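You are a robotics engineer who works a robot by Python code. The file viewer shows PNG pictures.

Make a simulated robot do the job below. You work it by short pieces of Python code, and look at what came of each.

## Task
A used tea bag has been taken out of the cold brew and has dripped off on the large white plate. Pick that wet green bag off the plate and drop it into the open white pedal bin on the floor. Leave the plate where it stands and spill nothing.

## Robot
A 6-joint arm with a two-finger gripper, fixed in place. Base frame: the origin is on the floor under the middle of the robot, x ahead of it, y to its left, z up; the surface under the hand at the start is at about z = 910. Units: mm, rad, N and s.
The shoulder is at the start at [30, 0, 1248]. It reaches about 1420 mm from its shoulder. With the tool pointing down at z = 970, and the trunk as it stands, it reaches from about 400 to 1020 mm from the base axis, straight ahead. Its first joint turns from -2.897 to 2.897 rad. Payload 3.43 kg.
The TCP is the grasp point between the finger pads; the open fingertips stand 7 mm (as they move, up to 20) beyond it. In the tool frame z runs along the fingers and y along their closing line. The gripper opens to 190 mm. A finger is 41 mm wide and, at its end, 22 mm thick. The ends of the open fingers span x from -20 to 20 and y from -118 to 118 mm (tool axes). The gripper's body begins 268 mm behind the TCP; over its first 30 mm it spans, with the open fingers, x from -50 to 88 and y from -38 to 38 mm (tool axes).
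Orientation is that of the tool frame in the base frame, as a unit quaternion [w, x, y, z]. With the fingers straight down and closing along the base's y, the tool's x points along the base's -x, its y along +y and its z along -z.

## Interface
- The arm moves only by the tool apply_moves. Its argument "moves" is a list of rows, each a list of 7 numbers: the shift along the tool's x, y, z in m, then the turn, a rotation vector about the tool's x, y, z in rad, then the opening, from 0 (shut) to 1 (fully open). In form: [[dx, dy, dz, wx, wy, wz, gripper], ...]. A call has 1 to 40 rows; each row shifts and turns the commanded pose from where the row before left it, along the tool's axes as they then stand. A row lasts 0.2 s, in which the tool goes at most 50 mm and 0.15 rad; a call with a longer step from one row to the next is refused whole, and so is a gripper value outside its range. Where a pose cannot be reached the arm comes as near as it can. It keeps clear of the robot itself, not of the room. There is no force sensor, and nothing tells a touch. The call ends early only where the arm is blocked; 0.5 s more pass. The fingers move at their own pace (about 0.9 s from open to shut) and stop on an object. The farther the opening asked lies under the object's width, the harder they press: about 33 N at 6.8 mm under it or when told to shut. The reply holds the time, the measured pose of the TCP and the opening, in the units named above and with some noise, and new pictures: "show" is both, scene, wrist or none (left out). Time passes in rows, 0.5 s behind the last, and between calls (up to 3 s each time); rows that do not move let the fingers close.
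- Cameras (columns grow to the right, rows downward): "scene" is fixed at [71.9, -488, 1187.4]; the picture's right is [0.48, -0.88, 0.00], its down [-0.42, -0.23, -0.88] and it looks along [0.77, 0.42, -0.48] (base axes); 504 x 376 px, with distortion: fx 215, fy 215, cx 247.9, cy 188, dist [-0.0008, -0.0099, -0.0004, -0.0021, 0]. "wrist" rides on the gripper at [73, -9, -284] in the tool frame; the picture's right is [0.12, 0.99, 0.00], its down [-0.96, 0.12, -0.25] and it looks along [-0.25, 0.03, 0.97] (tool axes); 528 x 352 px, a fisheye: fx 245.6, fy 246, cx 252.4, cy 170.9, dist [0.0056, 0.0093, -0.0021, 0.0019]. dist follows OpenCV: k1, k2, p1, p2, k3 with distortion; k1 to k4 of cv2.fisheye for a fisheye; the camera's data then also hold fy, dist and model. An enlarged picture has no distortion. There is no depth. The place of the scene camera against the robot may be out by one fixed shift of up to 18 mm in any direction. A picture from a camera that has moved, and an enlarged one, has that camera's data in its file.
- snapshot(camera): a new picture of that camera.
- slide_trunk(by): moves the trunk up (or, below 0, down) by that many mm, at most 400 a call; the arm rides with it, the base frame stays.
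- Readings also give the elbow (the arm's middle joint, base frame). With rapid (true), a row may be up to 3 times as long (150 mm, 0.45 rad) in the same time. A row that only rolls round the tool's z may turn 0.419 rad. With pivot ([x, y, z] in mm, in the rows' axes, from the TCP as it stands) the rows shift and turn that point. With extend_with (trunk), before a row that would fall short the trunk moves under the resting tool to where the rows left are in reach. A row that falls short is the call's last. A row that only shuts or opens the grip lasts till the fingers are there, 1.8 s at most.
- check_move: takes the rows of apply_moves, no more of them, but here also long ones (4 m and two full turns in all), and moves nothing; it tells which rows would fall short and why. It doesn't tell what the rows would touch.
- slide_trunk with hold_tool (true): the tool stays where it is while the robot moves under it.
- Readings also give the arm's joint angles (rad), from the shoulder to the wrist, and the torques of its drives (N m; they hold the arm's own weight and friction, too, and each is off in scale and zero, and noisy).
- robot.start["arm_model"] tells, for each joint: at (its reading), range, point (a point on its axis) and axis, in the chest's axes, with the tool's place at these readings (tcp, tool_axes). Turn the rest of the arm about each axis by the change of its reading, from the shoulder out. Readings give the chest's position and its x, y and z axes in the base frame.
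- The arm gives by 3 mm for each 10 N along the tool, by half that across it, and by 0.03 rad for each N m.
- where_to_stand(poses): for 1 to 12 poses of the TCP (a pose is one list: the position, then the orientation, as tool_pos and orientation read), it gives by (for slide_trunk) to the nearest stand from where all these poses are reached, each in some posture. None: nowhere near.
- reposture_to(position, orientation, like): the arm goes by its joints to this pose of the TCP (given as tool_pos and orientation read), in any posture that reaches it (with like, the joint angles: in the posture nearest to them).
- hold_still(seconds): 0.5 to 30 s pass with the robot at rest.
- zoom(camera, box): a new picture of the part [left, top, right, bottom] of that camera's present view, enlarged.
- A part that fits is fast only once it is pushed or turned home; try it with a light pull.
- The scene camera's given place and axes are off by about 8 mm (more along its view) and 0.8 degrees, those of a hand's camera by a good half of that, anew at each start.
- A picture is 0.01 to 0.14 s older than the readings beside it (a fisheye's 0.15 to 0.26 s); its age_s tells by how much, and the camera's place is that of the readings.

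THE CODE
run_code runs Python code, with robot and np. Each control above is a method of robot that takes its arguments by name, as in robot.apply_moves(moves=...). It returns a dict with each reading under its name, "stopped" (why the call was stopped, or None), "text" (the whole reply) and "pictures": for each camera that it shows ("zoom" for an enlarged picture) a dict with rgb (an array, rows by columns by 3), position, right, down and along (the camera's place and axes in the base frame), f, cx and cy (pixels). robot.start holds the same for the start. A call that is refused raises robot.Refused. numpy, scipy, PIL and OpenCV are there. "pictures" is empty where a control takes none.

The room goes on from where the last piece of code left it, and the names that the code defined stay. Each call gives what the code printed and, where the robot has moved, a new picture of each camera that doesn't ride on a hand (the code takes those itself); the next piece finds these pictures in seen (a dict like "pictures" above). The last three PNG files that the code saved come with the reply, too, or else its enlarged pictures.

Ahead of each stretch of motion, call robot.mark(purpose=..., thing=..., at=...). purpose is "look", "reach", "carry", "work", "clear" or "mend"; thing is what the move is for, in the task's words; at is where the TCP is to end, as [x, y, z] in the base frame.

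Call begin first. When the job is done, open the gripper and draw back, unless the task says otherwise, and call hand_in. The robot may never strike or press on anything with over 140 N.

Request:
begin()

```text
The code runs in /workdir/runs/start0.
time_s: 0.0
tool_pos: [657.7, 231.4, 1116.2]
orientation: [0.0, 0.001, 1.0, 0.0]
width: 190.1
joint angles: [-0.353, 0.452, 0.0, 1.726, 0.0, 0.962, 0.353]
joint torques: [-0.02, -30.04, 0.77, -19.06, -0.14, 0.02, -0.09]
elbow: [302.8, 98.6, 1741.3]
trunk travel left (down, up): [-225.0, 215.0]
chest position: [1.1, -0.1, 1247.4]
chest axes: [[1.0, -0.0002, -0.0008], [0.0002, 1.0, -0.0001], [0.0008, 0.0001, 1.0]]
at 0 s; pictures: scene
```

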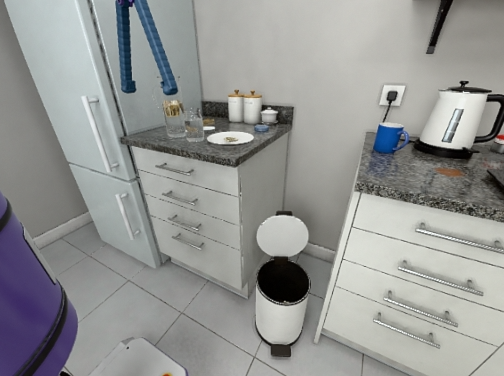

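```python
from PIL import Image
import cv2
print(robot.start.keys())
print(robot.start['text'])
print(robot.start['arm_model'])
def save(p,name,s=1):
    im=Image.fromarray(p['rgb'])
    if s!=1: im=im.resize((im.width*s,im.height*s),Image.LANCZOS)
    im.save(name)
z1=robot.zoom(camera='scene',box=[150,80,290,180])
z2=robot.zoom(camera='scene',box=[220,200,350,370])
w=robot.snapshot(camera='wrist')
for r in (z1,z2,w):
    for k,p in r['pictures'].items(): print(k,{a:b for a,b in p.items() if a!='rgb'},p['rgb'].shape)
save(z1['pictures']['zoom'],'z1.png');save(z2['pictures']['zoom'],'z2.png');save(w['pictures']['wrist'],'w0.png',2)
```

```text
dict_keys(['stopped', 'text', 'time_s', 'tool_pos', 'orientation', 'width', 'joint angles', 'joint torques', 'elbow', 'trunk travel left (down, up)', 'chest position', 'chest axes', 'pictures', 'arm_model'])
time_s: 0.0
tool_pos: [657.7, 231.4, 1116.2]
orientation: [0.0, 0.001, 1.0, 0.0]
width: 190.1
joint angles: [-0.353, 0.452, 0.0, 1.726, 0.0, 0.962, 0.353]
joint torques: [-0.02, -30.04, 0.77, -19.06, -0.14, 0.02, -0.09]
elbow: [302.8, 98.6, 1741.3]
trunk travel left (down, up): [-225.0, 215.0]
chest position: [1.1, -0.1, 1247.4]
chest axes: [[1.0, -0.0002, -0.0008], [0.0002, 1.0, -0.0001], [0.0008, 0.0001, 1.0]]
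{'at': [-0.35308, 0.45274, 0.0, 1.72648, 0.0, 0.9622, 0.35308], 'range': [[-2.86234, 2.86234], [-1.46608, 2.05949], [0.0, 0.0], [0.03491, 2.56563], [-2.86234, 2.86234], [-2.00713, 2.00713], [-3.00197, 3.00197]], 'point': [[29.2, -0.1, -176.5], [29.0, -0.1, 1.5], [99.1, 25.8, 155.3], [300.6, 100.1, 494.6], [430.7, 148.0, 453.0], [656.0, 231.0, 286.0], [656.0, 231.0, 216.0]], 'axis': [[0.0008, 0.0001, -1.0], [-0.3457, 0.9383, -0.0002], [0.0, 0.0, 0.0], [-0.3457, 0.9383, -0.0002], [0.7704, 0.2837, -0.571], [-0.3458, 0.9383, -0.0003], [0.0009, 0.0, -1.0]], 'slides': [False, False, False, False, False, False, False], 'tcp': [656.3, 231.0, -129.0], 'tool_axes': [[-1.0, 0.0001, -0.0009], [0.0001, 1.0, 0.0], [0.0009, 0.0, -1.0]]}
zoom {'position': array([  71.9, -488. , 1187.4]), 'right': array([ 0.4796, -0.8775,  0.    ]), 'down': array([-0.4214, -0.2303, -0.8771]), 'along': array([ 0.7697,  0.4207, -0.4802]), 'f': 773.7, 'cx': 351.6, 'cy': 397.0, 'age_s': 0.066} (376, 504, 3)
zoom {'position': array([  71.9, -488. , 1187.4]), 'right': array([ 0.4796, -0.8775,  0.    ]), 'down': array([-0.4214, -0.2303, -0.8771]), 'along': array([ 0.7697,  0.4207, -0.4802]), 'f': 469.5, 'cx': 169.0, 'cy': -26.3, 'age_s': 0.066} (376, 504, 3)
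wrist {'position': array([ 585.5,  221. , 1398.8]), 'right': array([-1.187e-01,  9.929e-01, -4.000e-04]), 'down': array([0.9622, 0.1152, 0.2469]), 'along': array([ 0.2452,  0.0288, -0.969 ]), 'f': 245.6, 'cx': 252.4, 'cy': 170.9, 'fy': 246.0, 'dist': array([ 0.0056,  0.0093, -0.0021,  0.0019]), 'model': 'fisheye', 'age_s': 0.227} (352, 528, 3)
at 2 s; pictures: z1.png, z2.png, w0.png
```

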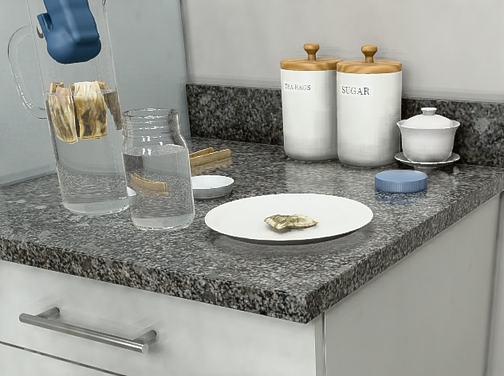

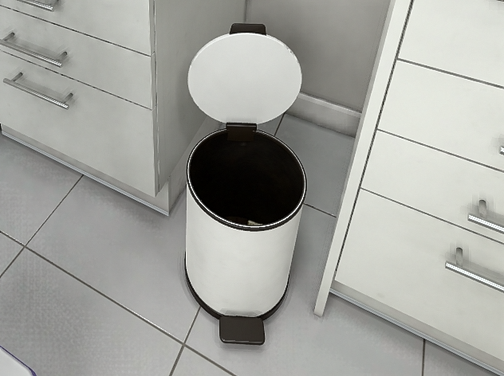

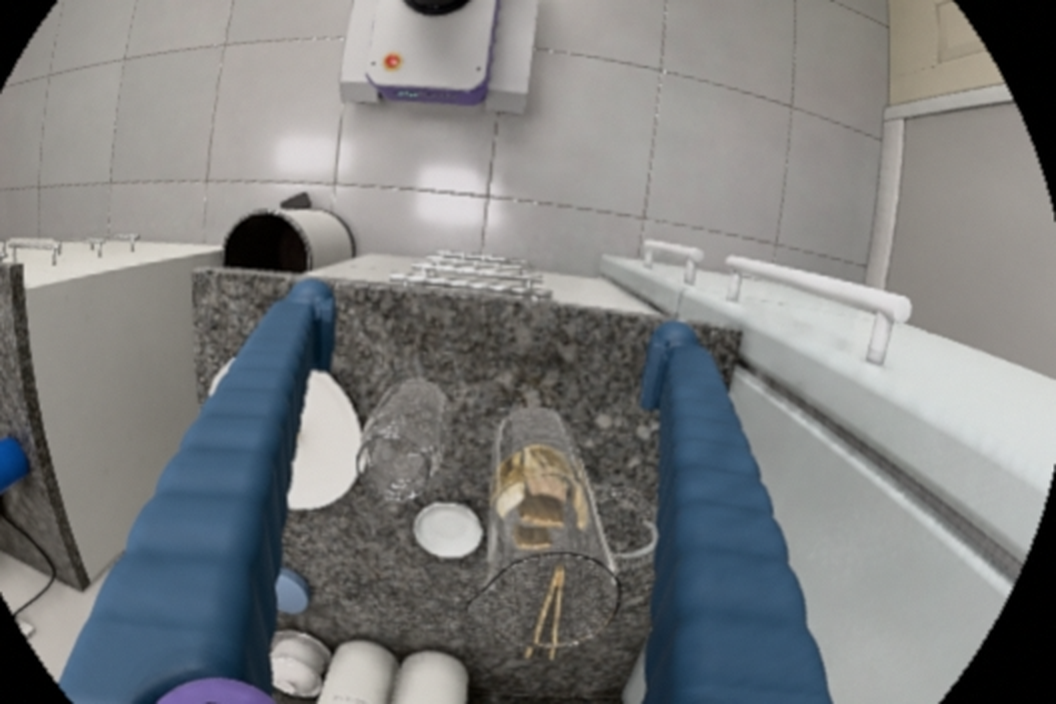

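```python
S0=robot.start['pictures']['scene']
print({a:b for a,b in S0.items() if a!='rgb'})
W0=w['pictures']['wrist']
def ray(p,u,v):
    x=(u-p['cx'])/p['f']; y=(v-p['cy'])/p.get('fy',p['f'])
    if 'dist' in p:
        K=np.array([[p['f'],0,p['cx']],[0,p.get('fy',p['f']),p['cy']],[0,0,1.]])
        pt=np.array([[[u,v]]],float)
        if p.get('model')=='fisheye':
            x,y=cv2.fisheye.undistortPoints(pt,K,np.array(p['dist'],float))[0,0]
        else:
            x,y=cv2.undistortPoints(pt,K,np.array(p['dist'],float))[0,0]
    d=x*np.array(p['right'])+y*np.array(p['down'])+np.array(p['along'])
    return np.array(p['position'],float),d/np.linalg.norm(d)
def atz(p,u,v,z):
    o,d=ray(p,u,v); return o+d*(z-o[2])/d[2]
def proj(p,X):
    X=np.array(X,float)-p['position']
    c=np.array([X@p['right'],X@p['down'],X@p['along']])
    K=np.array([[p['f'],0,p['cx']],[0,p.get('fy',p['f']),p['cy']],[0,0,1.]])
    if 'dist' in p:
        if p.get('model')=='fisheye':
            return cv2.fisheye.projectPoints(c.reshape(1,1,3),np.zeros(3),np.zeros(3),K,np.array(p['dist'],float))[0].ravel()
        return cv2.projectPoints(c.reshape(1,1,3),np.zeros(3),np.zeros(3),K,np.array(p['dist'],float))[0].ravel()
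    return (K@c/c[2])[:2]
def tri(*rs):
    A=np.zeros((3,3));b=np.zeros(3)
    for o,d in rs:
        M=np.eye(3)-np.outer(d,d);A+=M;b+=M@o
    X=np.linalg.solve(A,b)
    return X,[np.linalg.norm(np.cross(X-o,d)) for o,d in rs]
Z1=z1['pictures']['zoom'];Z2=z2['pictures']['zoom']
print('bag',atz(Z1,291,223,920))
print('plate',[atz(Z1,u,v,925).round() for u,v in [(205,218),(373,214),(290,194),(290,241)]])
print('corner',atz(Z1,308,292,910),atz(W0,97,135,910),tri(ray(Z1,308,292),ray(W0,97,135)))
print('small dish',tri(ray(Z1,208,184),ray(W0,224,265)))
z3=robot.zoom(camera='scene',box=[200,118,264,160]);Z3=z3['pictures']['zoom'];save(Z3,'z3.png',2)
z4=robot.zoom(camera='wrist',box=[80,80,200,160]);Z4=z4['pictures']['zoom'];save(Z4,'z4.png',2)
z5=robot.zoom(camera='wrist',box=[80,130,340,330]);Z5=z5['pictures']['zoom'];save(Z5,'z5.png',2)
```

```text
{'position': array([  71.9, -488. , 1187.4]), 'right': array([ 0.4796, -0.8775,  0.    ]), 'down': array([-0.4214, -0.2303, -0.8771]), 'along': array([ 0.7697,  0.4207, -0.4802]), 'f': 215.0, 'cx': 247.9, 'cy': 188.0, 'fy': 215.0, 'dist': array([-0.0008, -0.0099, -0.0004, -0.0021,  0.    ]), 'model': 'radial', 'age_s': 0.049}
bag [853.37240665  23.4864182  920.        ]
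plate [array([807., 118., 925.]), array([921., -54., 925.]), array([955.,  90., 925.]), array([778., -23., 925.])]
corner [ 686.24597062 -102.88940562  910.        ] [ 667.35445511 -127.93645226  910.        ] (array([ 664.30129189, -118.28079071,  921.25124753]), [np.float64(1.6761354130253496), np.float64(1.6761354130251394)])
small dish (array([925.99518401, 199.77576526, 935.09632949]), [np.float64(5.254883068694374), np.float64(5.254883068694252)])
at 2 s; pictures: z3.png, z4.png, z5.png
```

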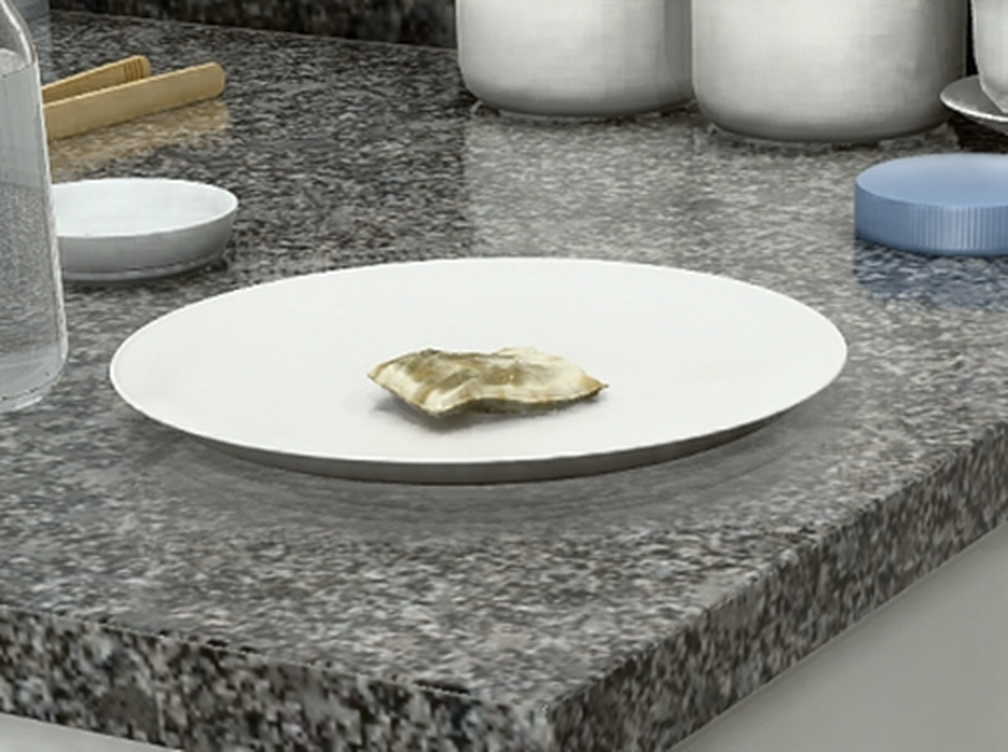

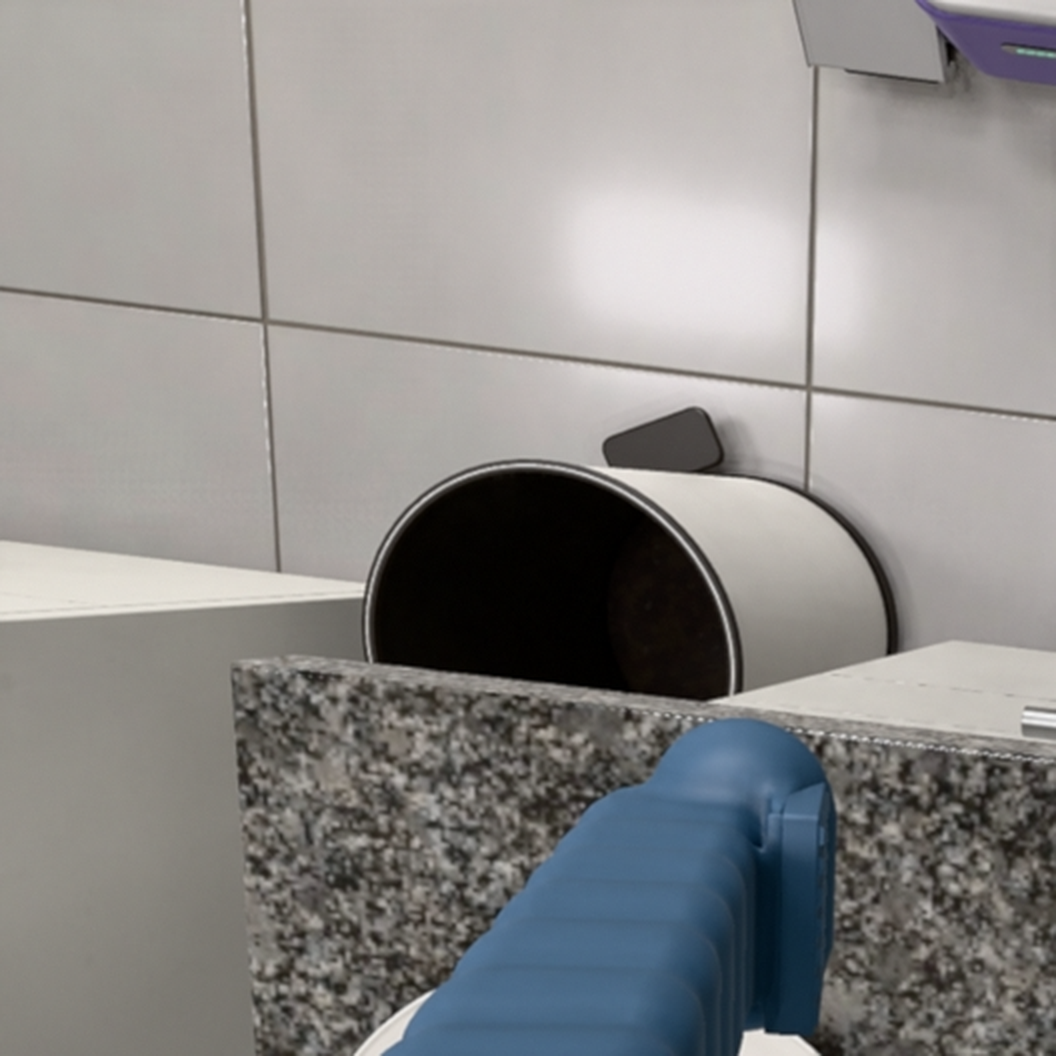

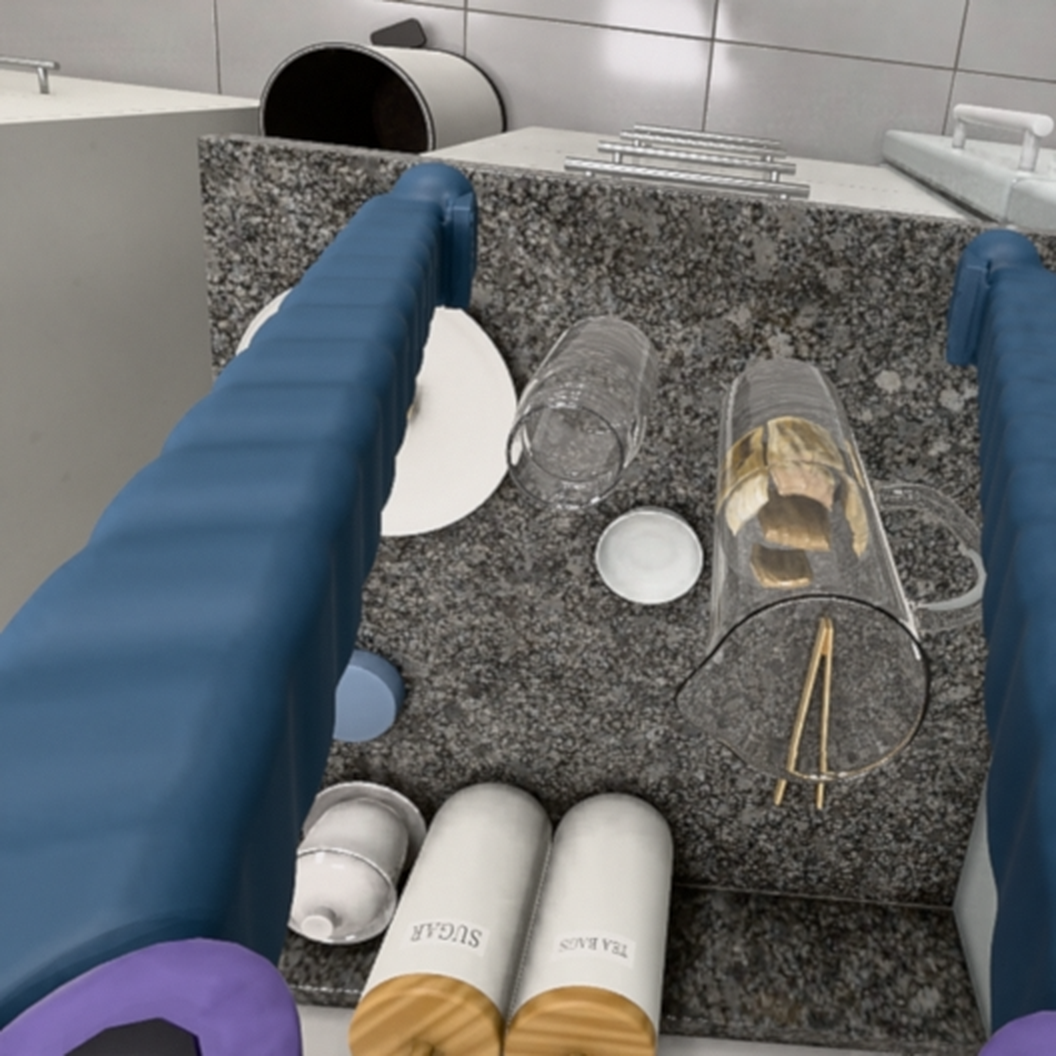

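```python
from scipy.optimize import least_squares
def h(pts,s=2): return [((u+.5)/s-.5,(v+.5)/s-.5) for u,v in pts]
def fitc(obs,x0):
    def res(x):
        r=[]
        for p,pts in obs:
            for u,v in pts:
                X=atz(p,u,v,x[2]); r.append(np.hypot(X[0]-x[0],X[1]-x[1])-x[3])
        return r
    s=least_squares(res,x0); return s.x.round(1),np.round(s.fun,1)
plS=h([(110,372),(847,352),(520,258),(480,463),(200,302),(780,300),(220,435),(750,420),(350,268),(650,267)])
plW=h([(238,352),(290,291),(465,312),(500,355),(516,410),(505,475),(460,520),(395,535)])
print('plate both',fitc([(Z3,plS),(Z5,plW)],[850,20,925,100]))
for z in (915,925,935):
  for p,pts in ((Z3,plS),(Z5,plW)):
    P=np.array([atz(p,u,v,z) for u,v in pts])
    s=least_squares(lambda x:np.hypot(P[:,0]-x[0],P[:,1]-x[1])-x[2],[850,20,100]);print(z,s.x.round(1),np.abs(s.fun).max().round(1))
bS=[(187,172),(307,183),(240,126),(250,231),(200,205),(295,210),(205,140),(285,145)]
bW=h([(362,625),(530,459),(742,660),(400,520),(450,477),(640,490),(700,555),(730,615)])
print('bin',fitc([(Z2,bS),(Z4,bW)],[700,-250,400,110]))
print('bag corners',[atz(Z3,u,v,928).round() for u,v in h([(367,376),(438,416),(608,387),(520,348),(425,349)])])
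print('jar top',tri(ray(Z1,151,114),ray(Z5,*h([(567,457)])[0])))
print('jar bot',atz(Z1,164,218,912),atz(Z5,*h([(607,365)])[0],912))
print('jug bot',atz(Z1,97,203,912),atz(Z5,*h([(778,400)])[0],912))
print('tile',atz(Z2,184,345,0),atz(Z4,*h([(266,320)])[0],0),atz(Z4,*h([(809,386)])[0],0))
print('pedal',tri(ray(Z2,242,330),ray(Z4,*h([(665,445)])[0])))
print('right counter',[atz(S0,u,v,910).round() for u,v in [(356,182),(367,132),(503,212)]],atz(W0,9,132,910))
z6=robot.zoom(camera='scene',box=[90,0,230,150]);Z6=z6['pictures']['zoom'];save(Z6,'z6.png',2)
z7=robot.zoom(camera='scene',box=[240,200,330,320]);Z7=z7['pictures']['zoom'];save(Z7,'z7.png',2)
```

```text
plate both (array([830.9,   4.9, 938.6,  96.9]), array([ 6.5, -3.6,  1. ,  4.5,  3. , -5.9,  4.5, -2.9,  2.4, -1.6,  4. ,
       -1.1, -6.6, -7. , -6.4, -0.9,  3.9,  6.3]))
915 [898.9  55.7 107.3] 2.4
915 [850.2 -11.8 102.8] 1.4
925 [868.5  35.8 103.3] 2.3
925 [844.7  -7.  100.7] 1.4
935 [838.1  15.8  99.4] 2.2
935 [839.3  -2.1  98.6] 1.4
bin (array([ 723.6, -315.6,  360.4,  120.5]), array([ 3.5, -0.2,  5.1,  6.2,  4.9, -4.6, -3.2, -2.8,  4.1, -3.1,  0.7,
       -1. , -1.6, -1.4, -4.1, -2.6]))
bag corners [array([823.,  43., 928.]), array([801.,   5., 928.]), array([845., -20., 928.]), array([867.,  21., 928.]), array([853.,  44., 928.])]
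jar top (array([ 785.49759945,  158.07514979, 1049.18130735]), [np.float64(6.52743055498833), np.float64(6.5274305549882525)])
jar bot [817.71878941 194.09888688 912.        ] [796.06674316 151.12789631 912.        ]
jug bot [831.14502063 323.79260803 912.        ] [808.45355664 276.23646665 912.        ]
tile [ 528.8781359  -275.03510166    0.        ] [ 528.22146137 -738.84086106    0.        ] [ 526.86363401 -286.268336      0.        ]
pedal (array([ 588.89084989, -380.32992161,   58.55327936]), [np.float64(0.33423973995135203), np.float64(0.33423973995131884)])
right counter [array([ 695., -498.,  910.]), array([1339., -497.,  910.]), array([ 696., -813.,  910.])] [ 677.2306036  -488.37106987  910.        ]
at 2 s; pictures: z6.png, z7.png
```

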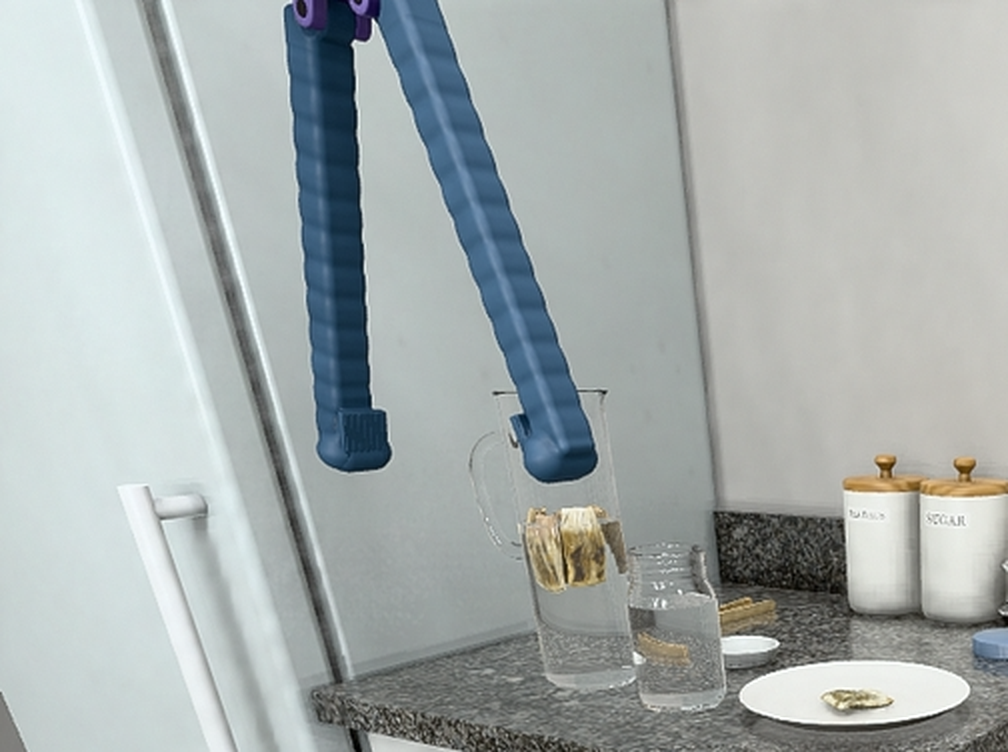

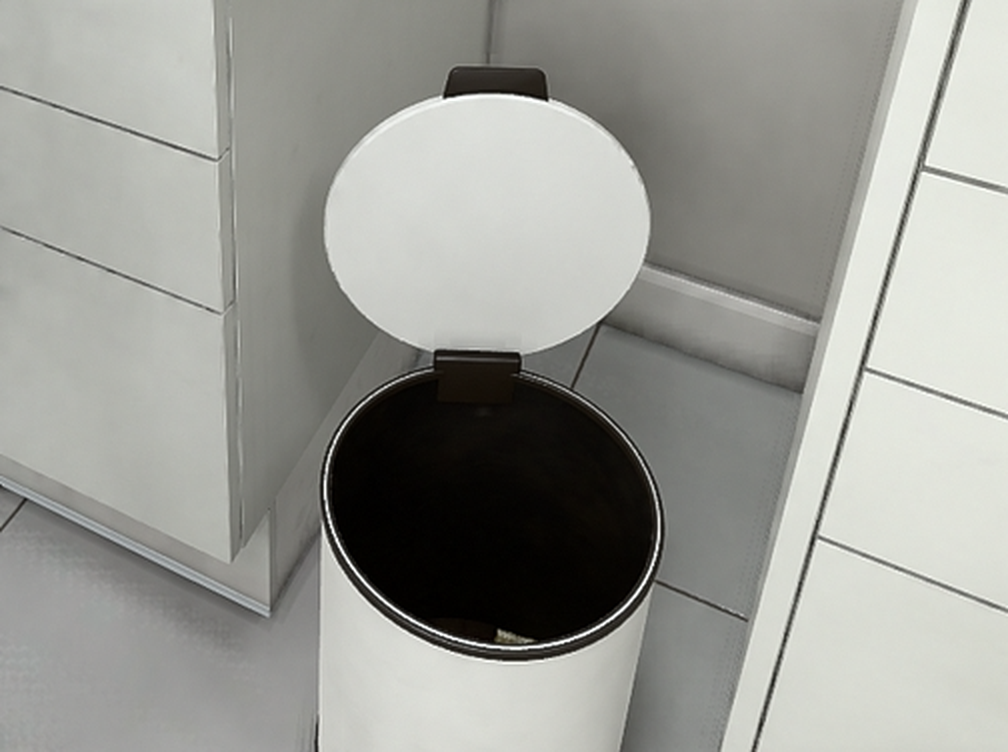

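```python
z8=robot.zoom(camera='scene',box=[115,68,185,105]);Z8=z8['pictures']['zoom'];save(Z8,'z8.png',2)
for y in (231.4+107,231.4-107,231.4+95,231.4-95):
    print(y,proj(Z8,[657.7,y,1109.2])*2,proj(Z8,[657.7,y,1116.2])*2)
z9=robot.zoom(camera='scene',box=[218,129,246,150]);Z9=z9['pictures']['zoom'];save(Z9,'z9.png',2)
from scipy.spatial.transform import Rotation as Rot
def Rdown(yaw): return Rot.from_euler('z',yaw)*Rot.from_quat([0,1,0,0])
def q(R): x,y,z,w_=R.as_quat(); return [w_,x,y,z]
for z in (400,450,500):
    print(robot.where_to_stand(poses=[[835,5,935]+q(Rdown(-0.5)),[710,-315,z]+q(Rdown(-0.45))])['text'])
```

```text
338.4 [267.18150541 473.77538354] [260.55265729 445.48571134]
124.4 [847.00626378 513.53076762] [842.19806707 481.99183737]
326.4 [296.37031817 475.77669936] [289.81957844 447.32260697]
136.4 [810.81419215 511.04927698] [805.87576434 479.712121  ]
by: -100.0
by: -100.0
by: 0.0
at 2 s; pictures: scene, z8.png, z9.png
```

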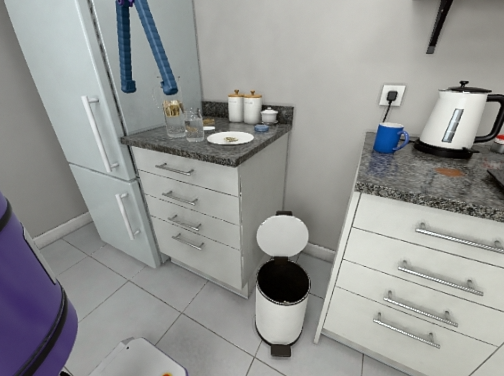

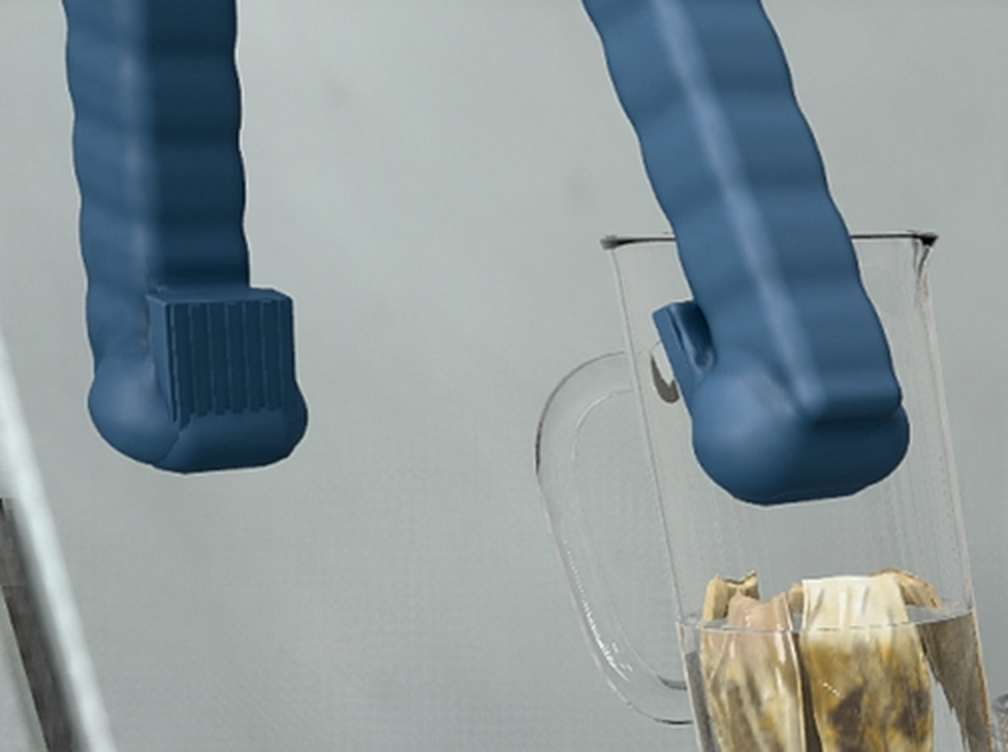

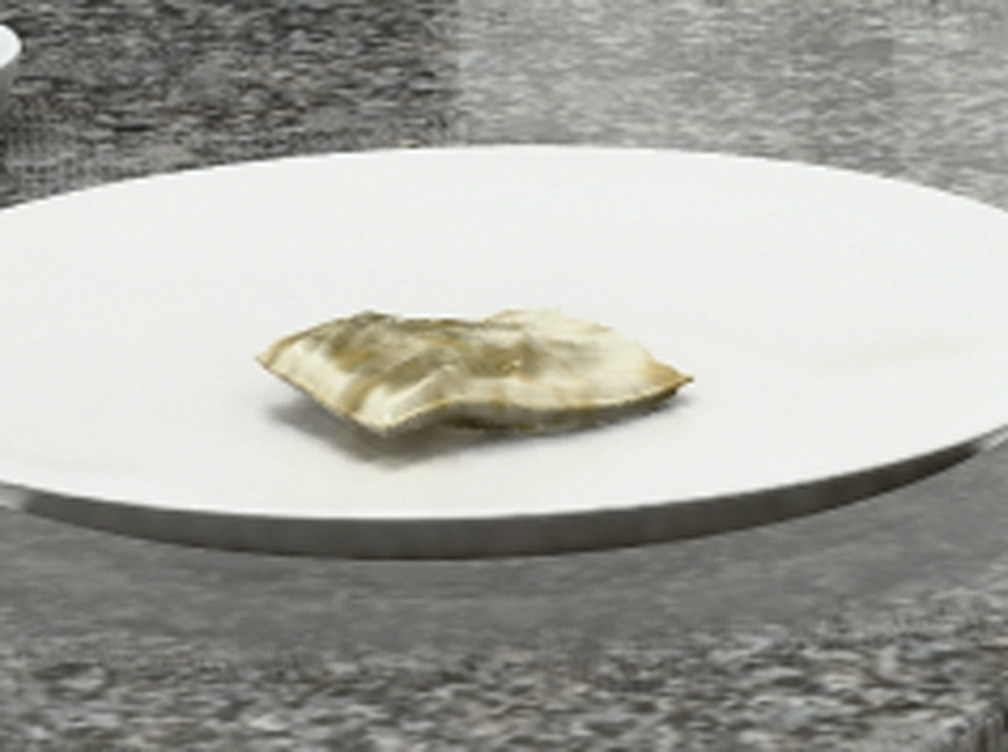

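```python
def pose_of(r):
    w_,x,y,z=r['orientation']; return np.array(r['tool_pos'],float),Rot.from_quat([x,y,z,w_])
cmdP=np.array([657.5,231.2,1116.3]);cmdR=Rdown(0);cmdG=1.0
def rows_for(path,P=None,R=None):
    P=cmdP.copy() if P is None else P; R=cmdR if R is None else R
    rows=[]
    for p,r,g in path:
        d=R.inv().apply(np.array(p)-P)/1000; wv=(R.inv()*r).as_rotvec()
        rows.append([*map(float,d),*map(float,wv),float(g)]); P=np.array(p,float);R=r
    return rows
def bez(ctrl,n,ease=True):
    ctrl=np.array(ctrl,float); t=np.linspace(0,1,400)
    from math import comb
    k=len(ctrl)-1
    C=sum(comb(k,i)*(t**i*(1-t)**(k-i))[:,None]*ctrl[i] for i in range(k+1))
    s=np.r_[0,np.cumsum(np.linalg.norm(np.diff(C,axis=0),axis=1))]
    v=np.ones(n)
    if ease and n>=5: v[0]=v[-1]=0.4; v[1]=v[-2]=0.8
    u=np.cumsum(v)/v.sum()
    return [np.array([np.interp(a*s[-1],s,C[:,j]) for j in range(3)]) for a in u],u
def mk(ctrl,n,R1=None,g1=None,ease=True):
    R1=cmdR if R1 is None else R1; g1=cmdG if g1 is None else g1
    pts,u=bez([cmdP]+list(ctrl),n,ease); rv=(cmdR.inv()*R1).as_rotvec()
    return [(p,cmdR*Rot.from_rotvec(rv*a),cmdG+(g1-cmdG)*a) for p,a in zip(pts,u)]
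def go(path,show='wrist',**k):
    global cmdP,cmdR,cmdG,last
    last=robot.apply_moves(moves=rows_for(path),show=show,**k)
    cmdP,cmdR,cmdG=np.array(path[-1][0],float),path[-1][1],path[-1][2]
    print(last['text']);P,R=pose_of(last);print('err',(P-cmdP).round(1),(cmdR.inv()*R).as_rotvec().round(3))
    return last
tgt=[838,0,1000]
path=mk([[700,60,1116],[820,0,1100],tgt],11,Rdown(np.radians(-30)),0.45)
for p,r,g in path: print(p.round(),round(g,2))
c=robot.check_move(moves=rows_for(path));print(c['text'])
```

```text
[ 661.  217. 1116.] 0.98
[ 671.  188. 1116.] 0.93
[ 685.  153. 1114.] 0.87
[ 703.  120. 1112.] 0.81
[ 724.   89. 1107.] 0.75
[ 747.   61. 1099.] 0.7
[ 773.   37. 1087.] 0.64
[ 800.   17. 1069.] 0.58
[ 822.    5. 1042.] 0.52
[ 834.    0. 1015.] 0.47
[ 838.    0. 1000.] 0.45
every row is in reach
at 2 s; pictures: scene
```

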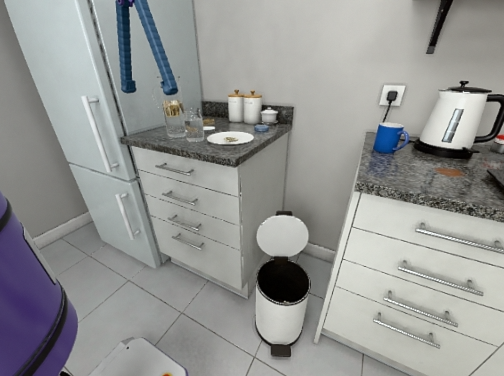

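```python
robot.mark(purpose='reach',thing='wet green tea bag',at=[838,0,1000])
r=go(path)
w1=robot.snapshot(camera='wrist');W1=w1['pictures']['wrist'];save(W1,'w1.png',2)
u,v=proj(W1,[840,0,925]);print(u,v)
za=robot.zoom(camera='wrist',box=[int(u-45),int(v-45),int(u+45),int(v+45)]);ZA=za['pictures']['zoom'];save(ZA,'za.png',2)
zb=robot.zoom(camera='scene',box=[195,105,265,157]);ZB=zb['pictures']['zoom'];save(ZB,'zb.png',2)
```

```text
time_s: 5.3
tool_pos: [834.9, -0.0, 999.9]
orientation: [-0.001, 0.258, 0.966, 0.0]
width: 85.3
joint angles: [0.002, 0.764, 0.0, 1.421, 0.0, 0.956, 0.52]
joint torques: [-0.53, -39.64, 1.14, -19.36, 0.06, -0.24, -0.19]
elbow: [456.2, 1.3, 1628.3]
joints allow a turn about the tool's z of: [2.443, -3.491]
trunk travel left (down, up): [-225.0, 215.0]
chest position: [1.4, -0.3, 1247.4]
chest axes: [[1.0, -0.0001, -0.001], [0.0001, 1.0, 0.0], [0.001, 0.0, 1.0]]
err [-3.1 -0.  -0.1] [ 0.001  0.002 -0.002]
254.50669262726169 161.37567465999285
at 5 s; pictures: scene, w1.png, za.png, zb.png
```

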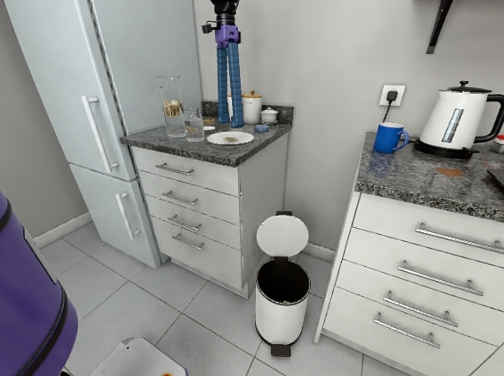

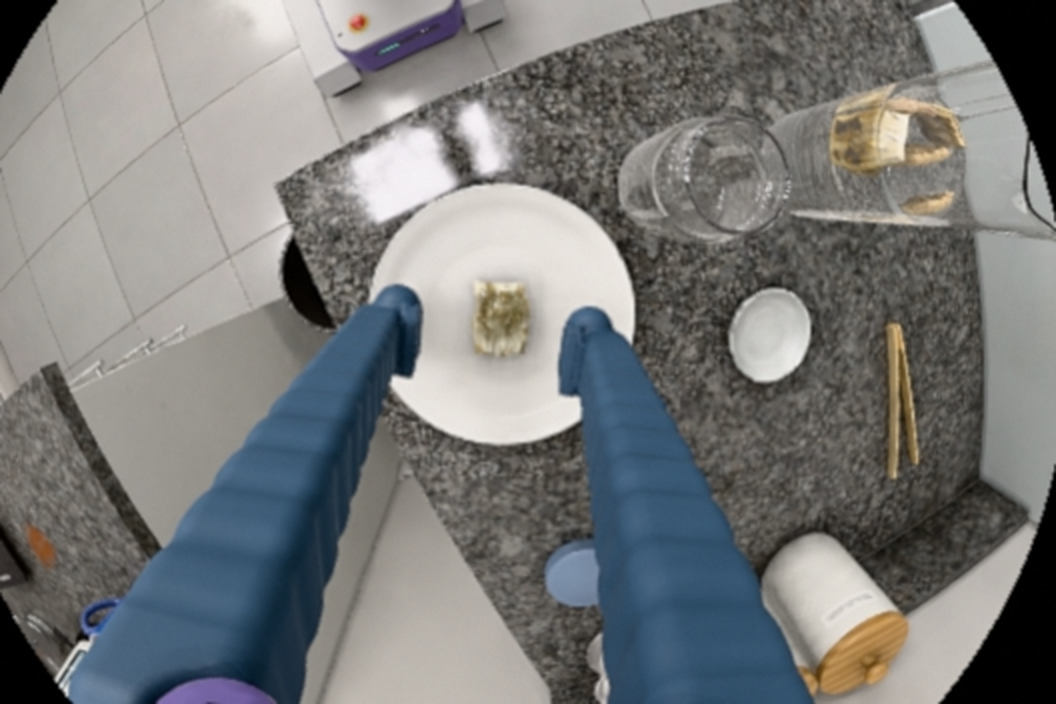

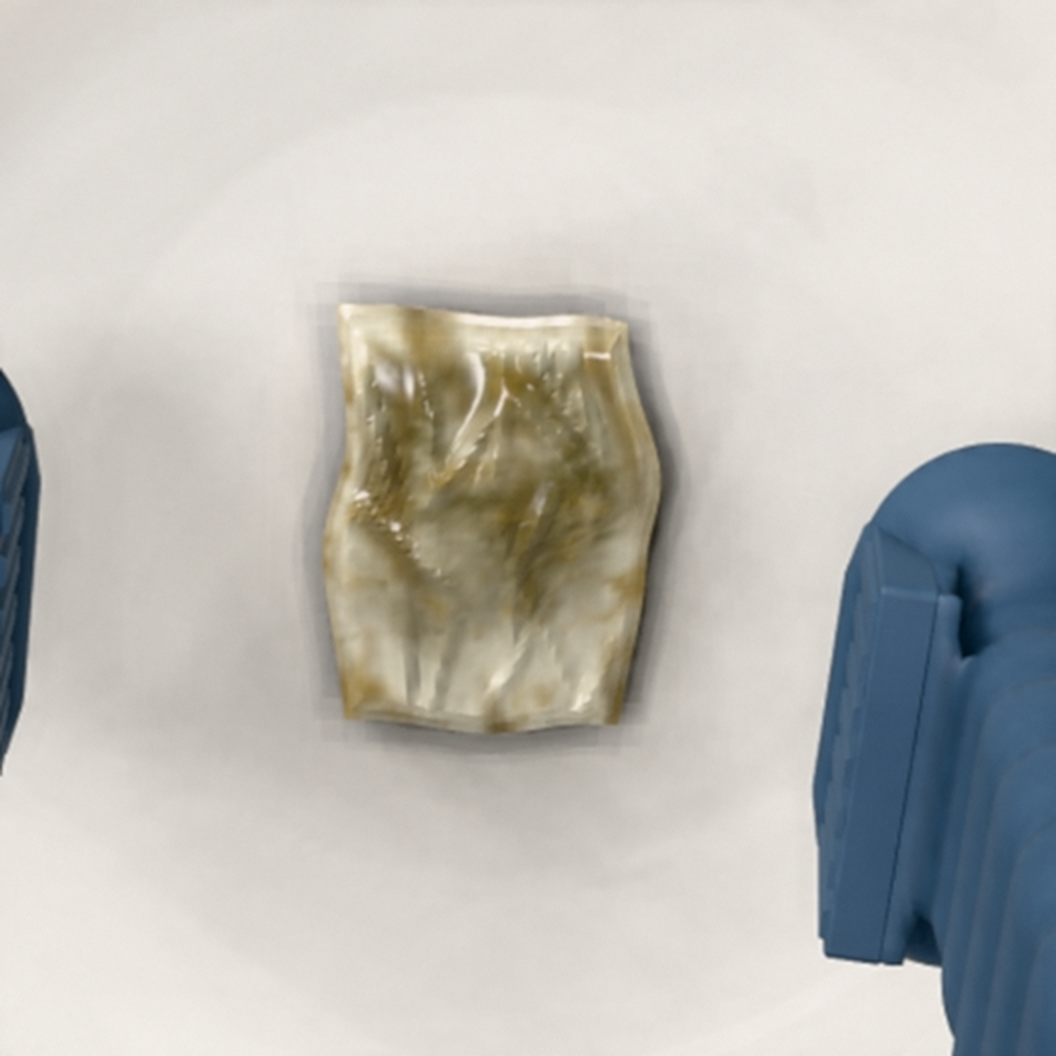

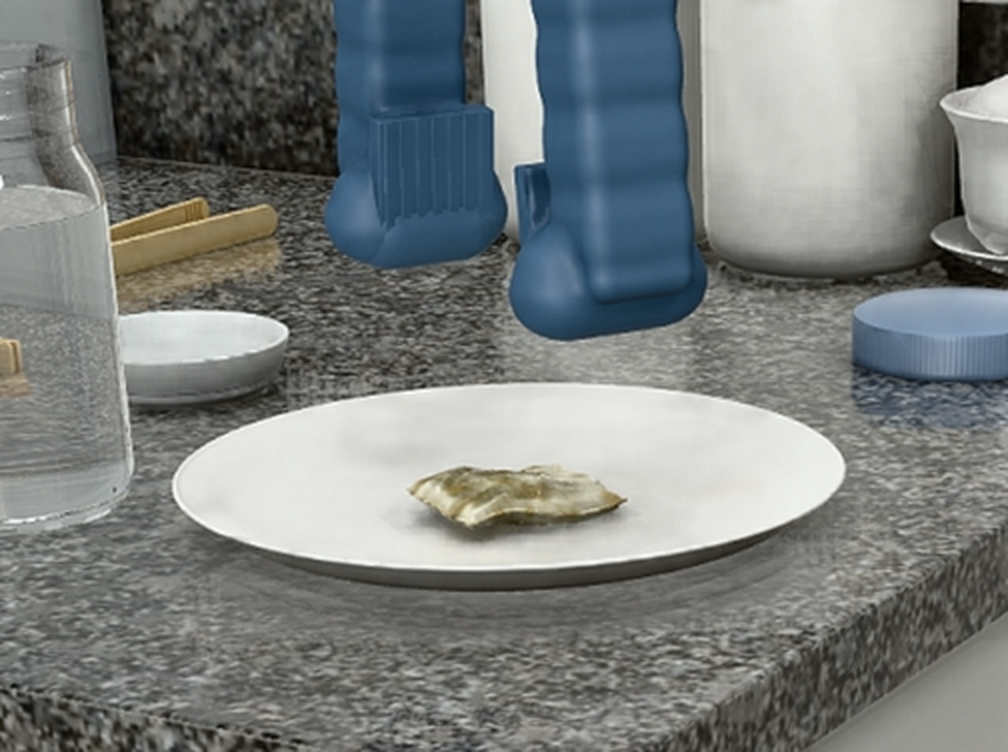

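```python
zc=robot.zoom(camera='wrist',box=[175,80,335,240]);ZC=zc['pictures']['zoom'];save(ZC,'zc.png',2)
zd=robot.zoom(camera='wrist',box=[340,130,480,270]);ZD=zd['pictures']['zoom'];save(ZD,'zd.png',2)
ze=robot.zoom(camera='wrist',box=[115,65,175,125]);ZE=ze['pictures']['zoom'];save(ZE,'ze.png',2)
for r_ in (w1,za,zc,zd): print(r_.get('tool_pos'),list(r_['pictures'].values())[0]['position'])
for nm,a,b in (('A',(340,305),(386,434)),('B',(627,322),(254,359)),('D',(345,717),(693,379))):
    print(nm,tri(ray(ZA,*h([a])[0]),ray(Z9,*h([b])[0])))
print([atz(ZA,u,v,922).round(1) for u,v in h([(340,305),(627,322),(618,722),(345,717),(323,550),(660,480)])])
print('corner',tri(ray(Z5,*h([(199,140)])[0]),ray(W1,*h([(276,184)])[0])))
print('dish',tri(ray(Z5,*h([(649,555)])[0]),ray(W1,*h([(770,335)])[0])))
```

```text
None [ 768.7   27.4 1283.6]
None [ 768.7   27.4 1283.6]
None [ 768.7   27.4 1283.6]
None [ 768.7   27.4 1283.6]
A (array([797.72391034,  -4.86618645, 931.20275444]), [np.float64(6.523081489490081), np.float64(6.523081489489941)])
B (array([813.21834709,  27.84365798, 933.58941082]), [np.float64(6.971804023510548), np.float64(6.97180402351063)])
D (array([847.29930005, -26.24938891, 930.40963058]), [np.float64(6.407314447099209), np.float64(6.4073144470994166)])
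[array([802.5, -11.1, 922. ]), array([819.1,  22.1, 922. ]), array([8.683e+02, 4.000e-01, 9.220e+02]), array([853.3, -33. , 922. ]), array([831.2, -26.3, 922. ]), array([840. ,  18.1, 922. ])]
corner (array([ 666.74279559, -122.2053087 ,  922.70759935]), [np.float64(0.9496628712037634), np.float64(0.9496628712036881)])
dish (array([932.54146617, 194.95643025, 929.85740465]), [np.float64(2.2145299497074826), np.float64(2.2145299497072823)])
at 5 s; pictures: zc.png, zd.png, ze.png
```

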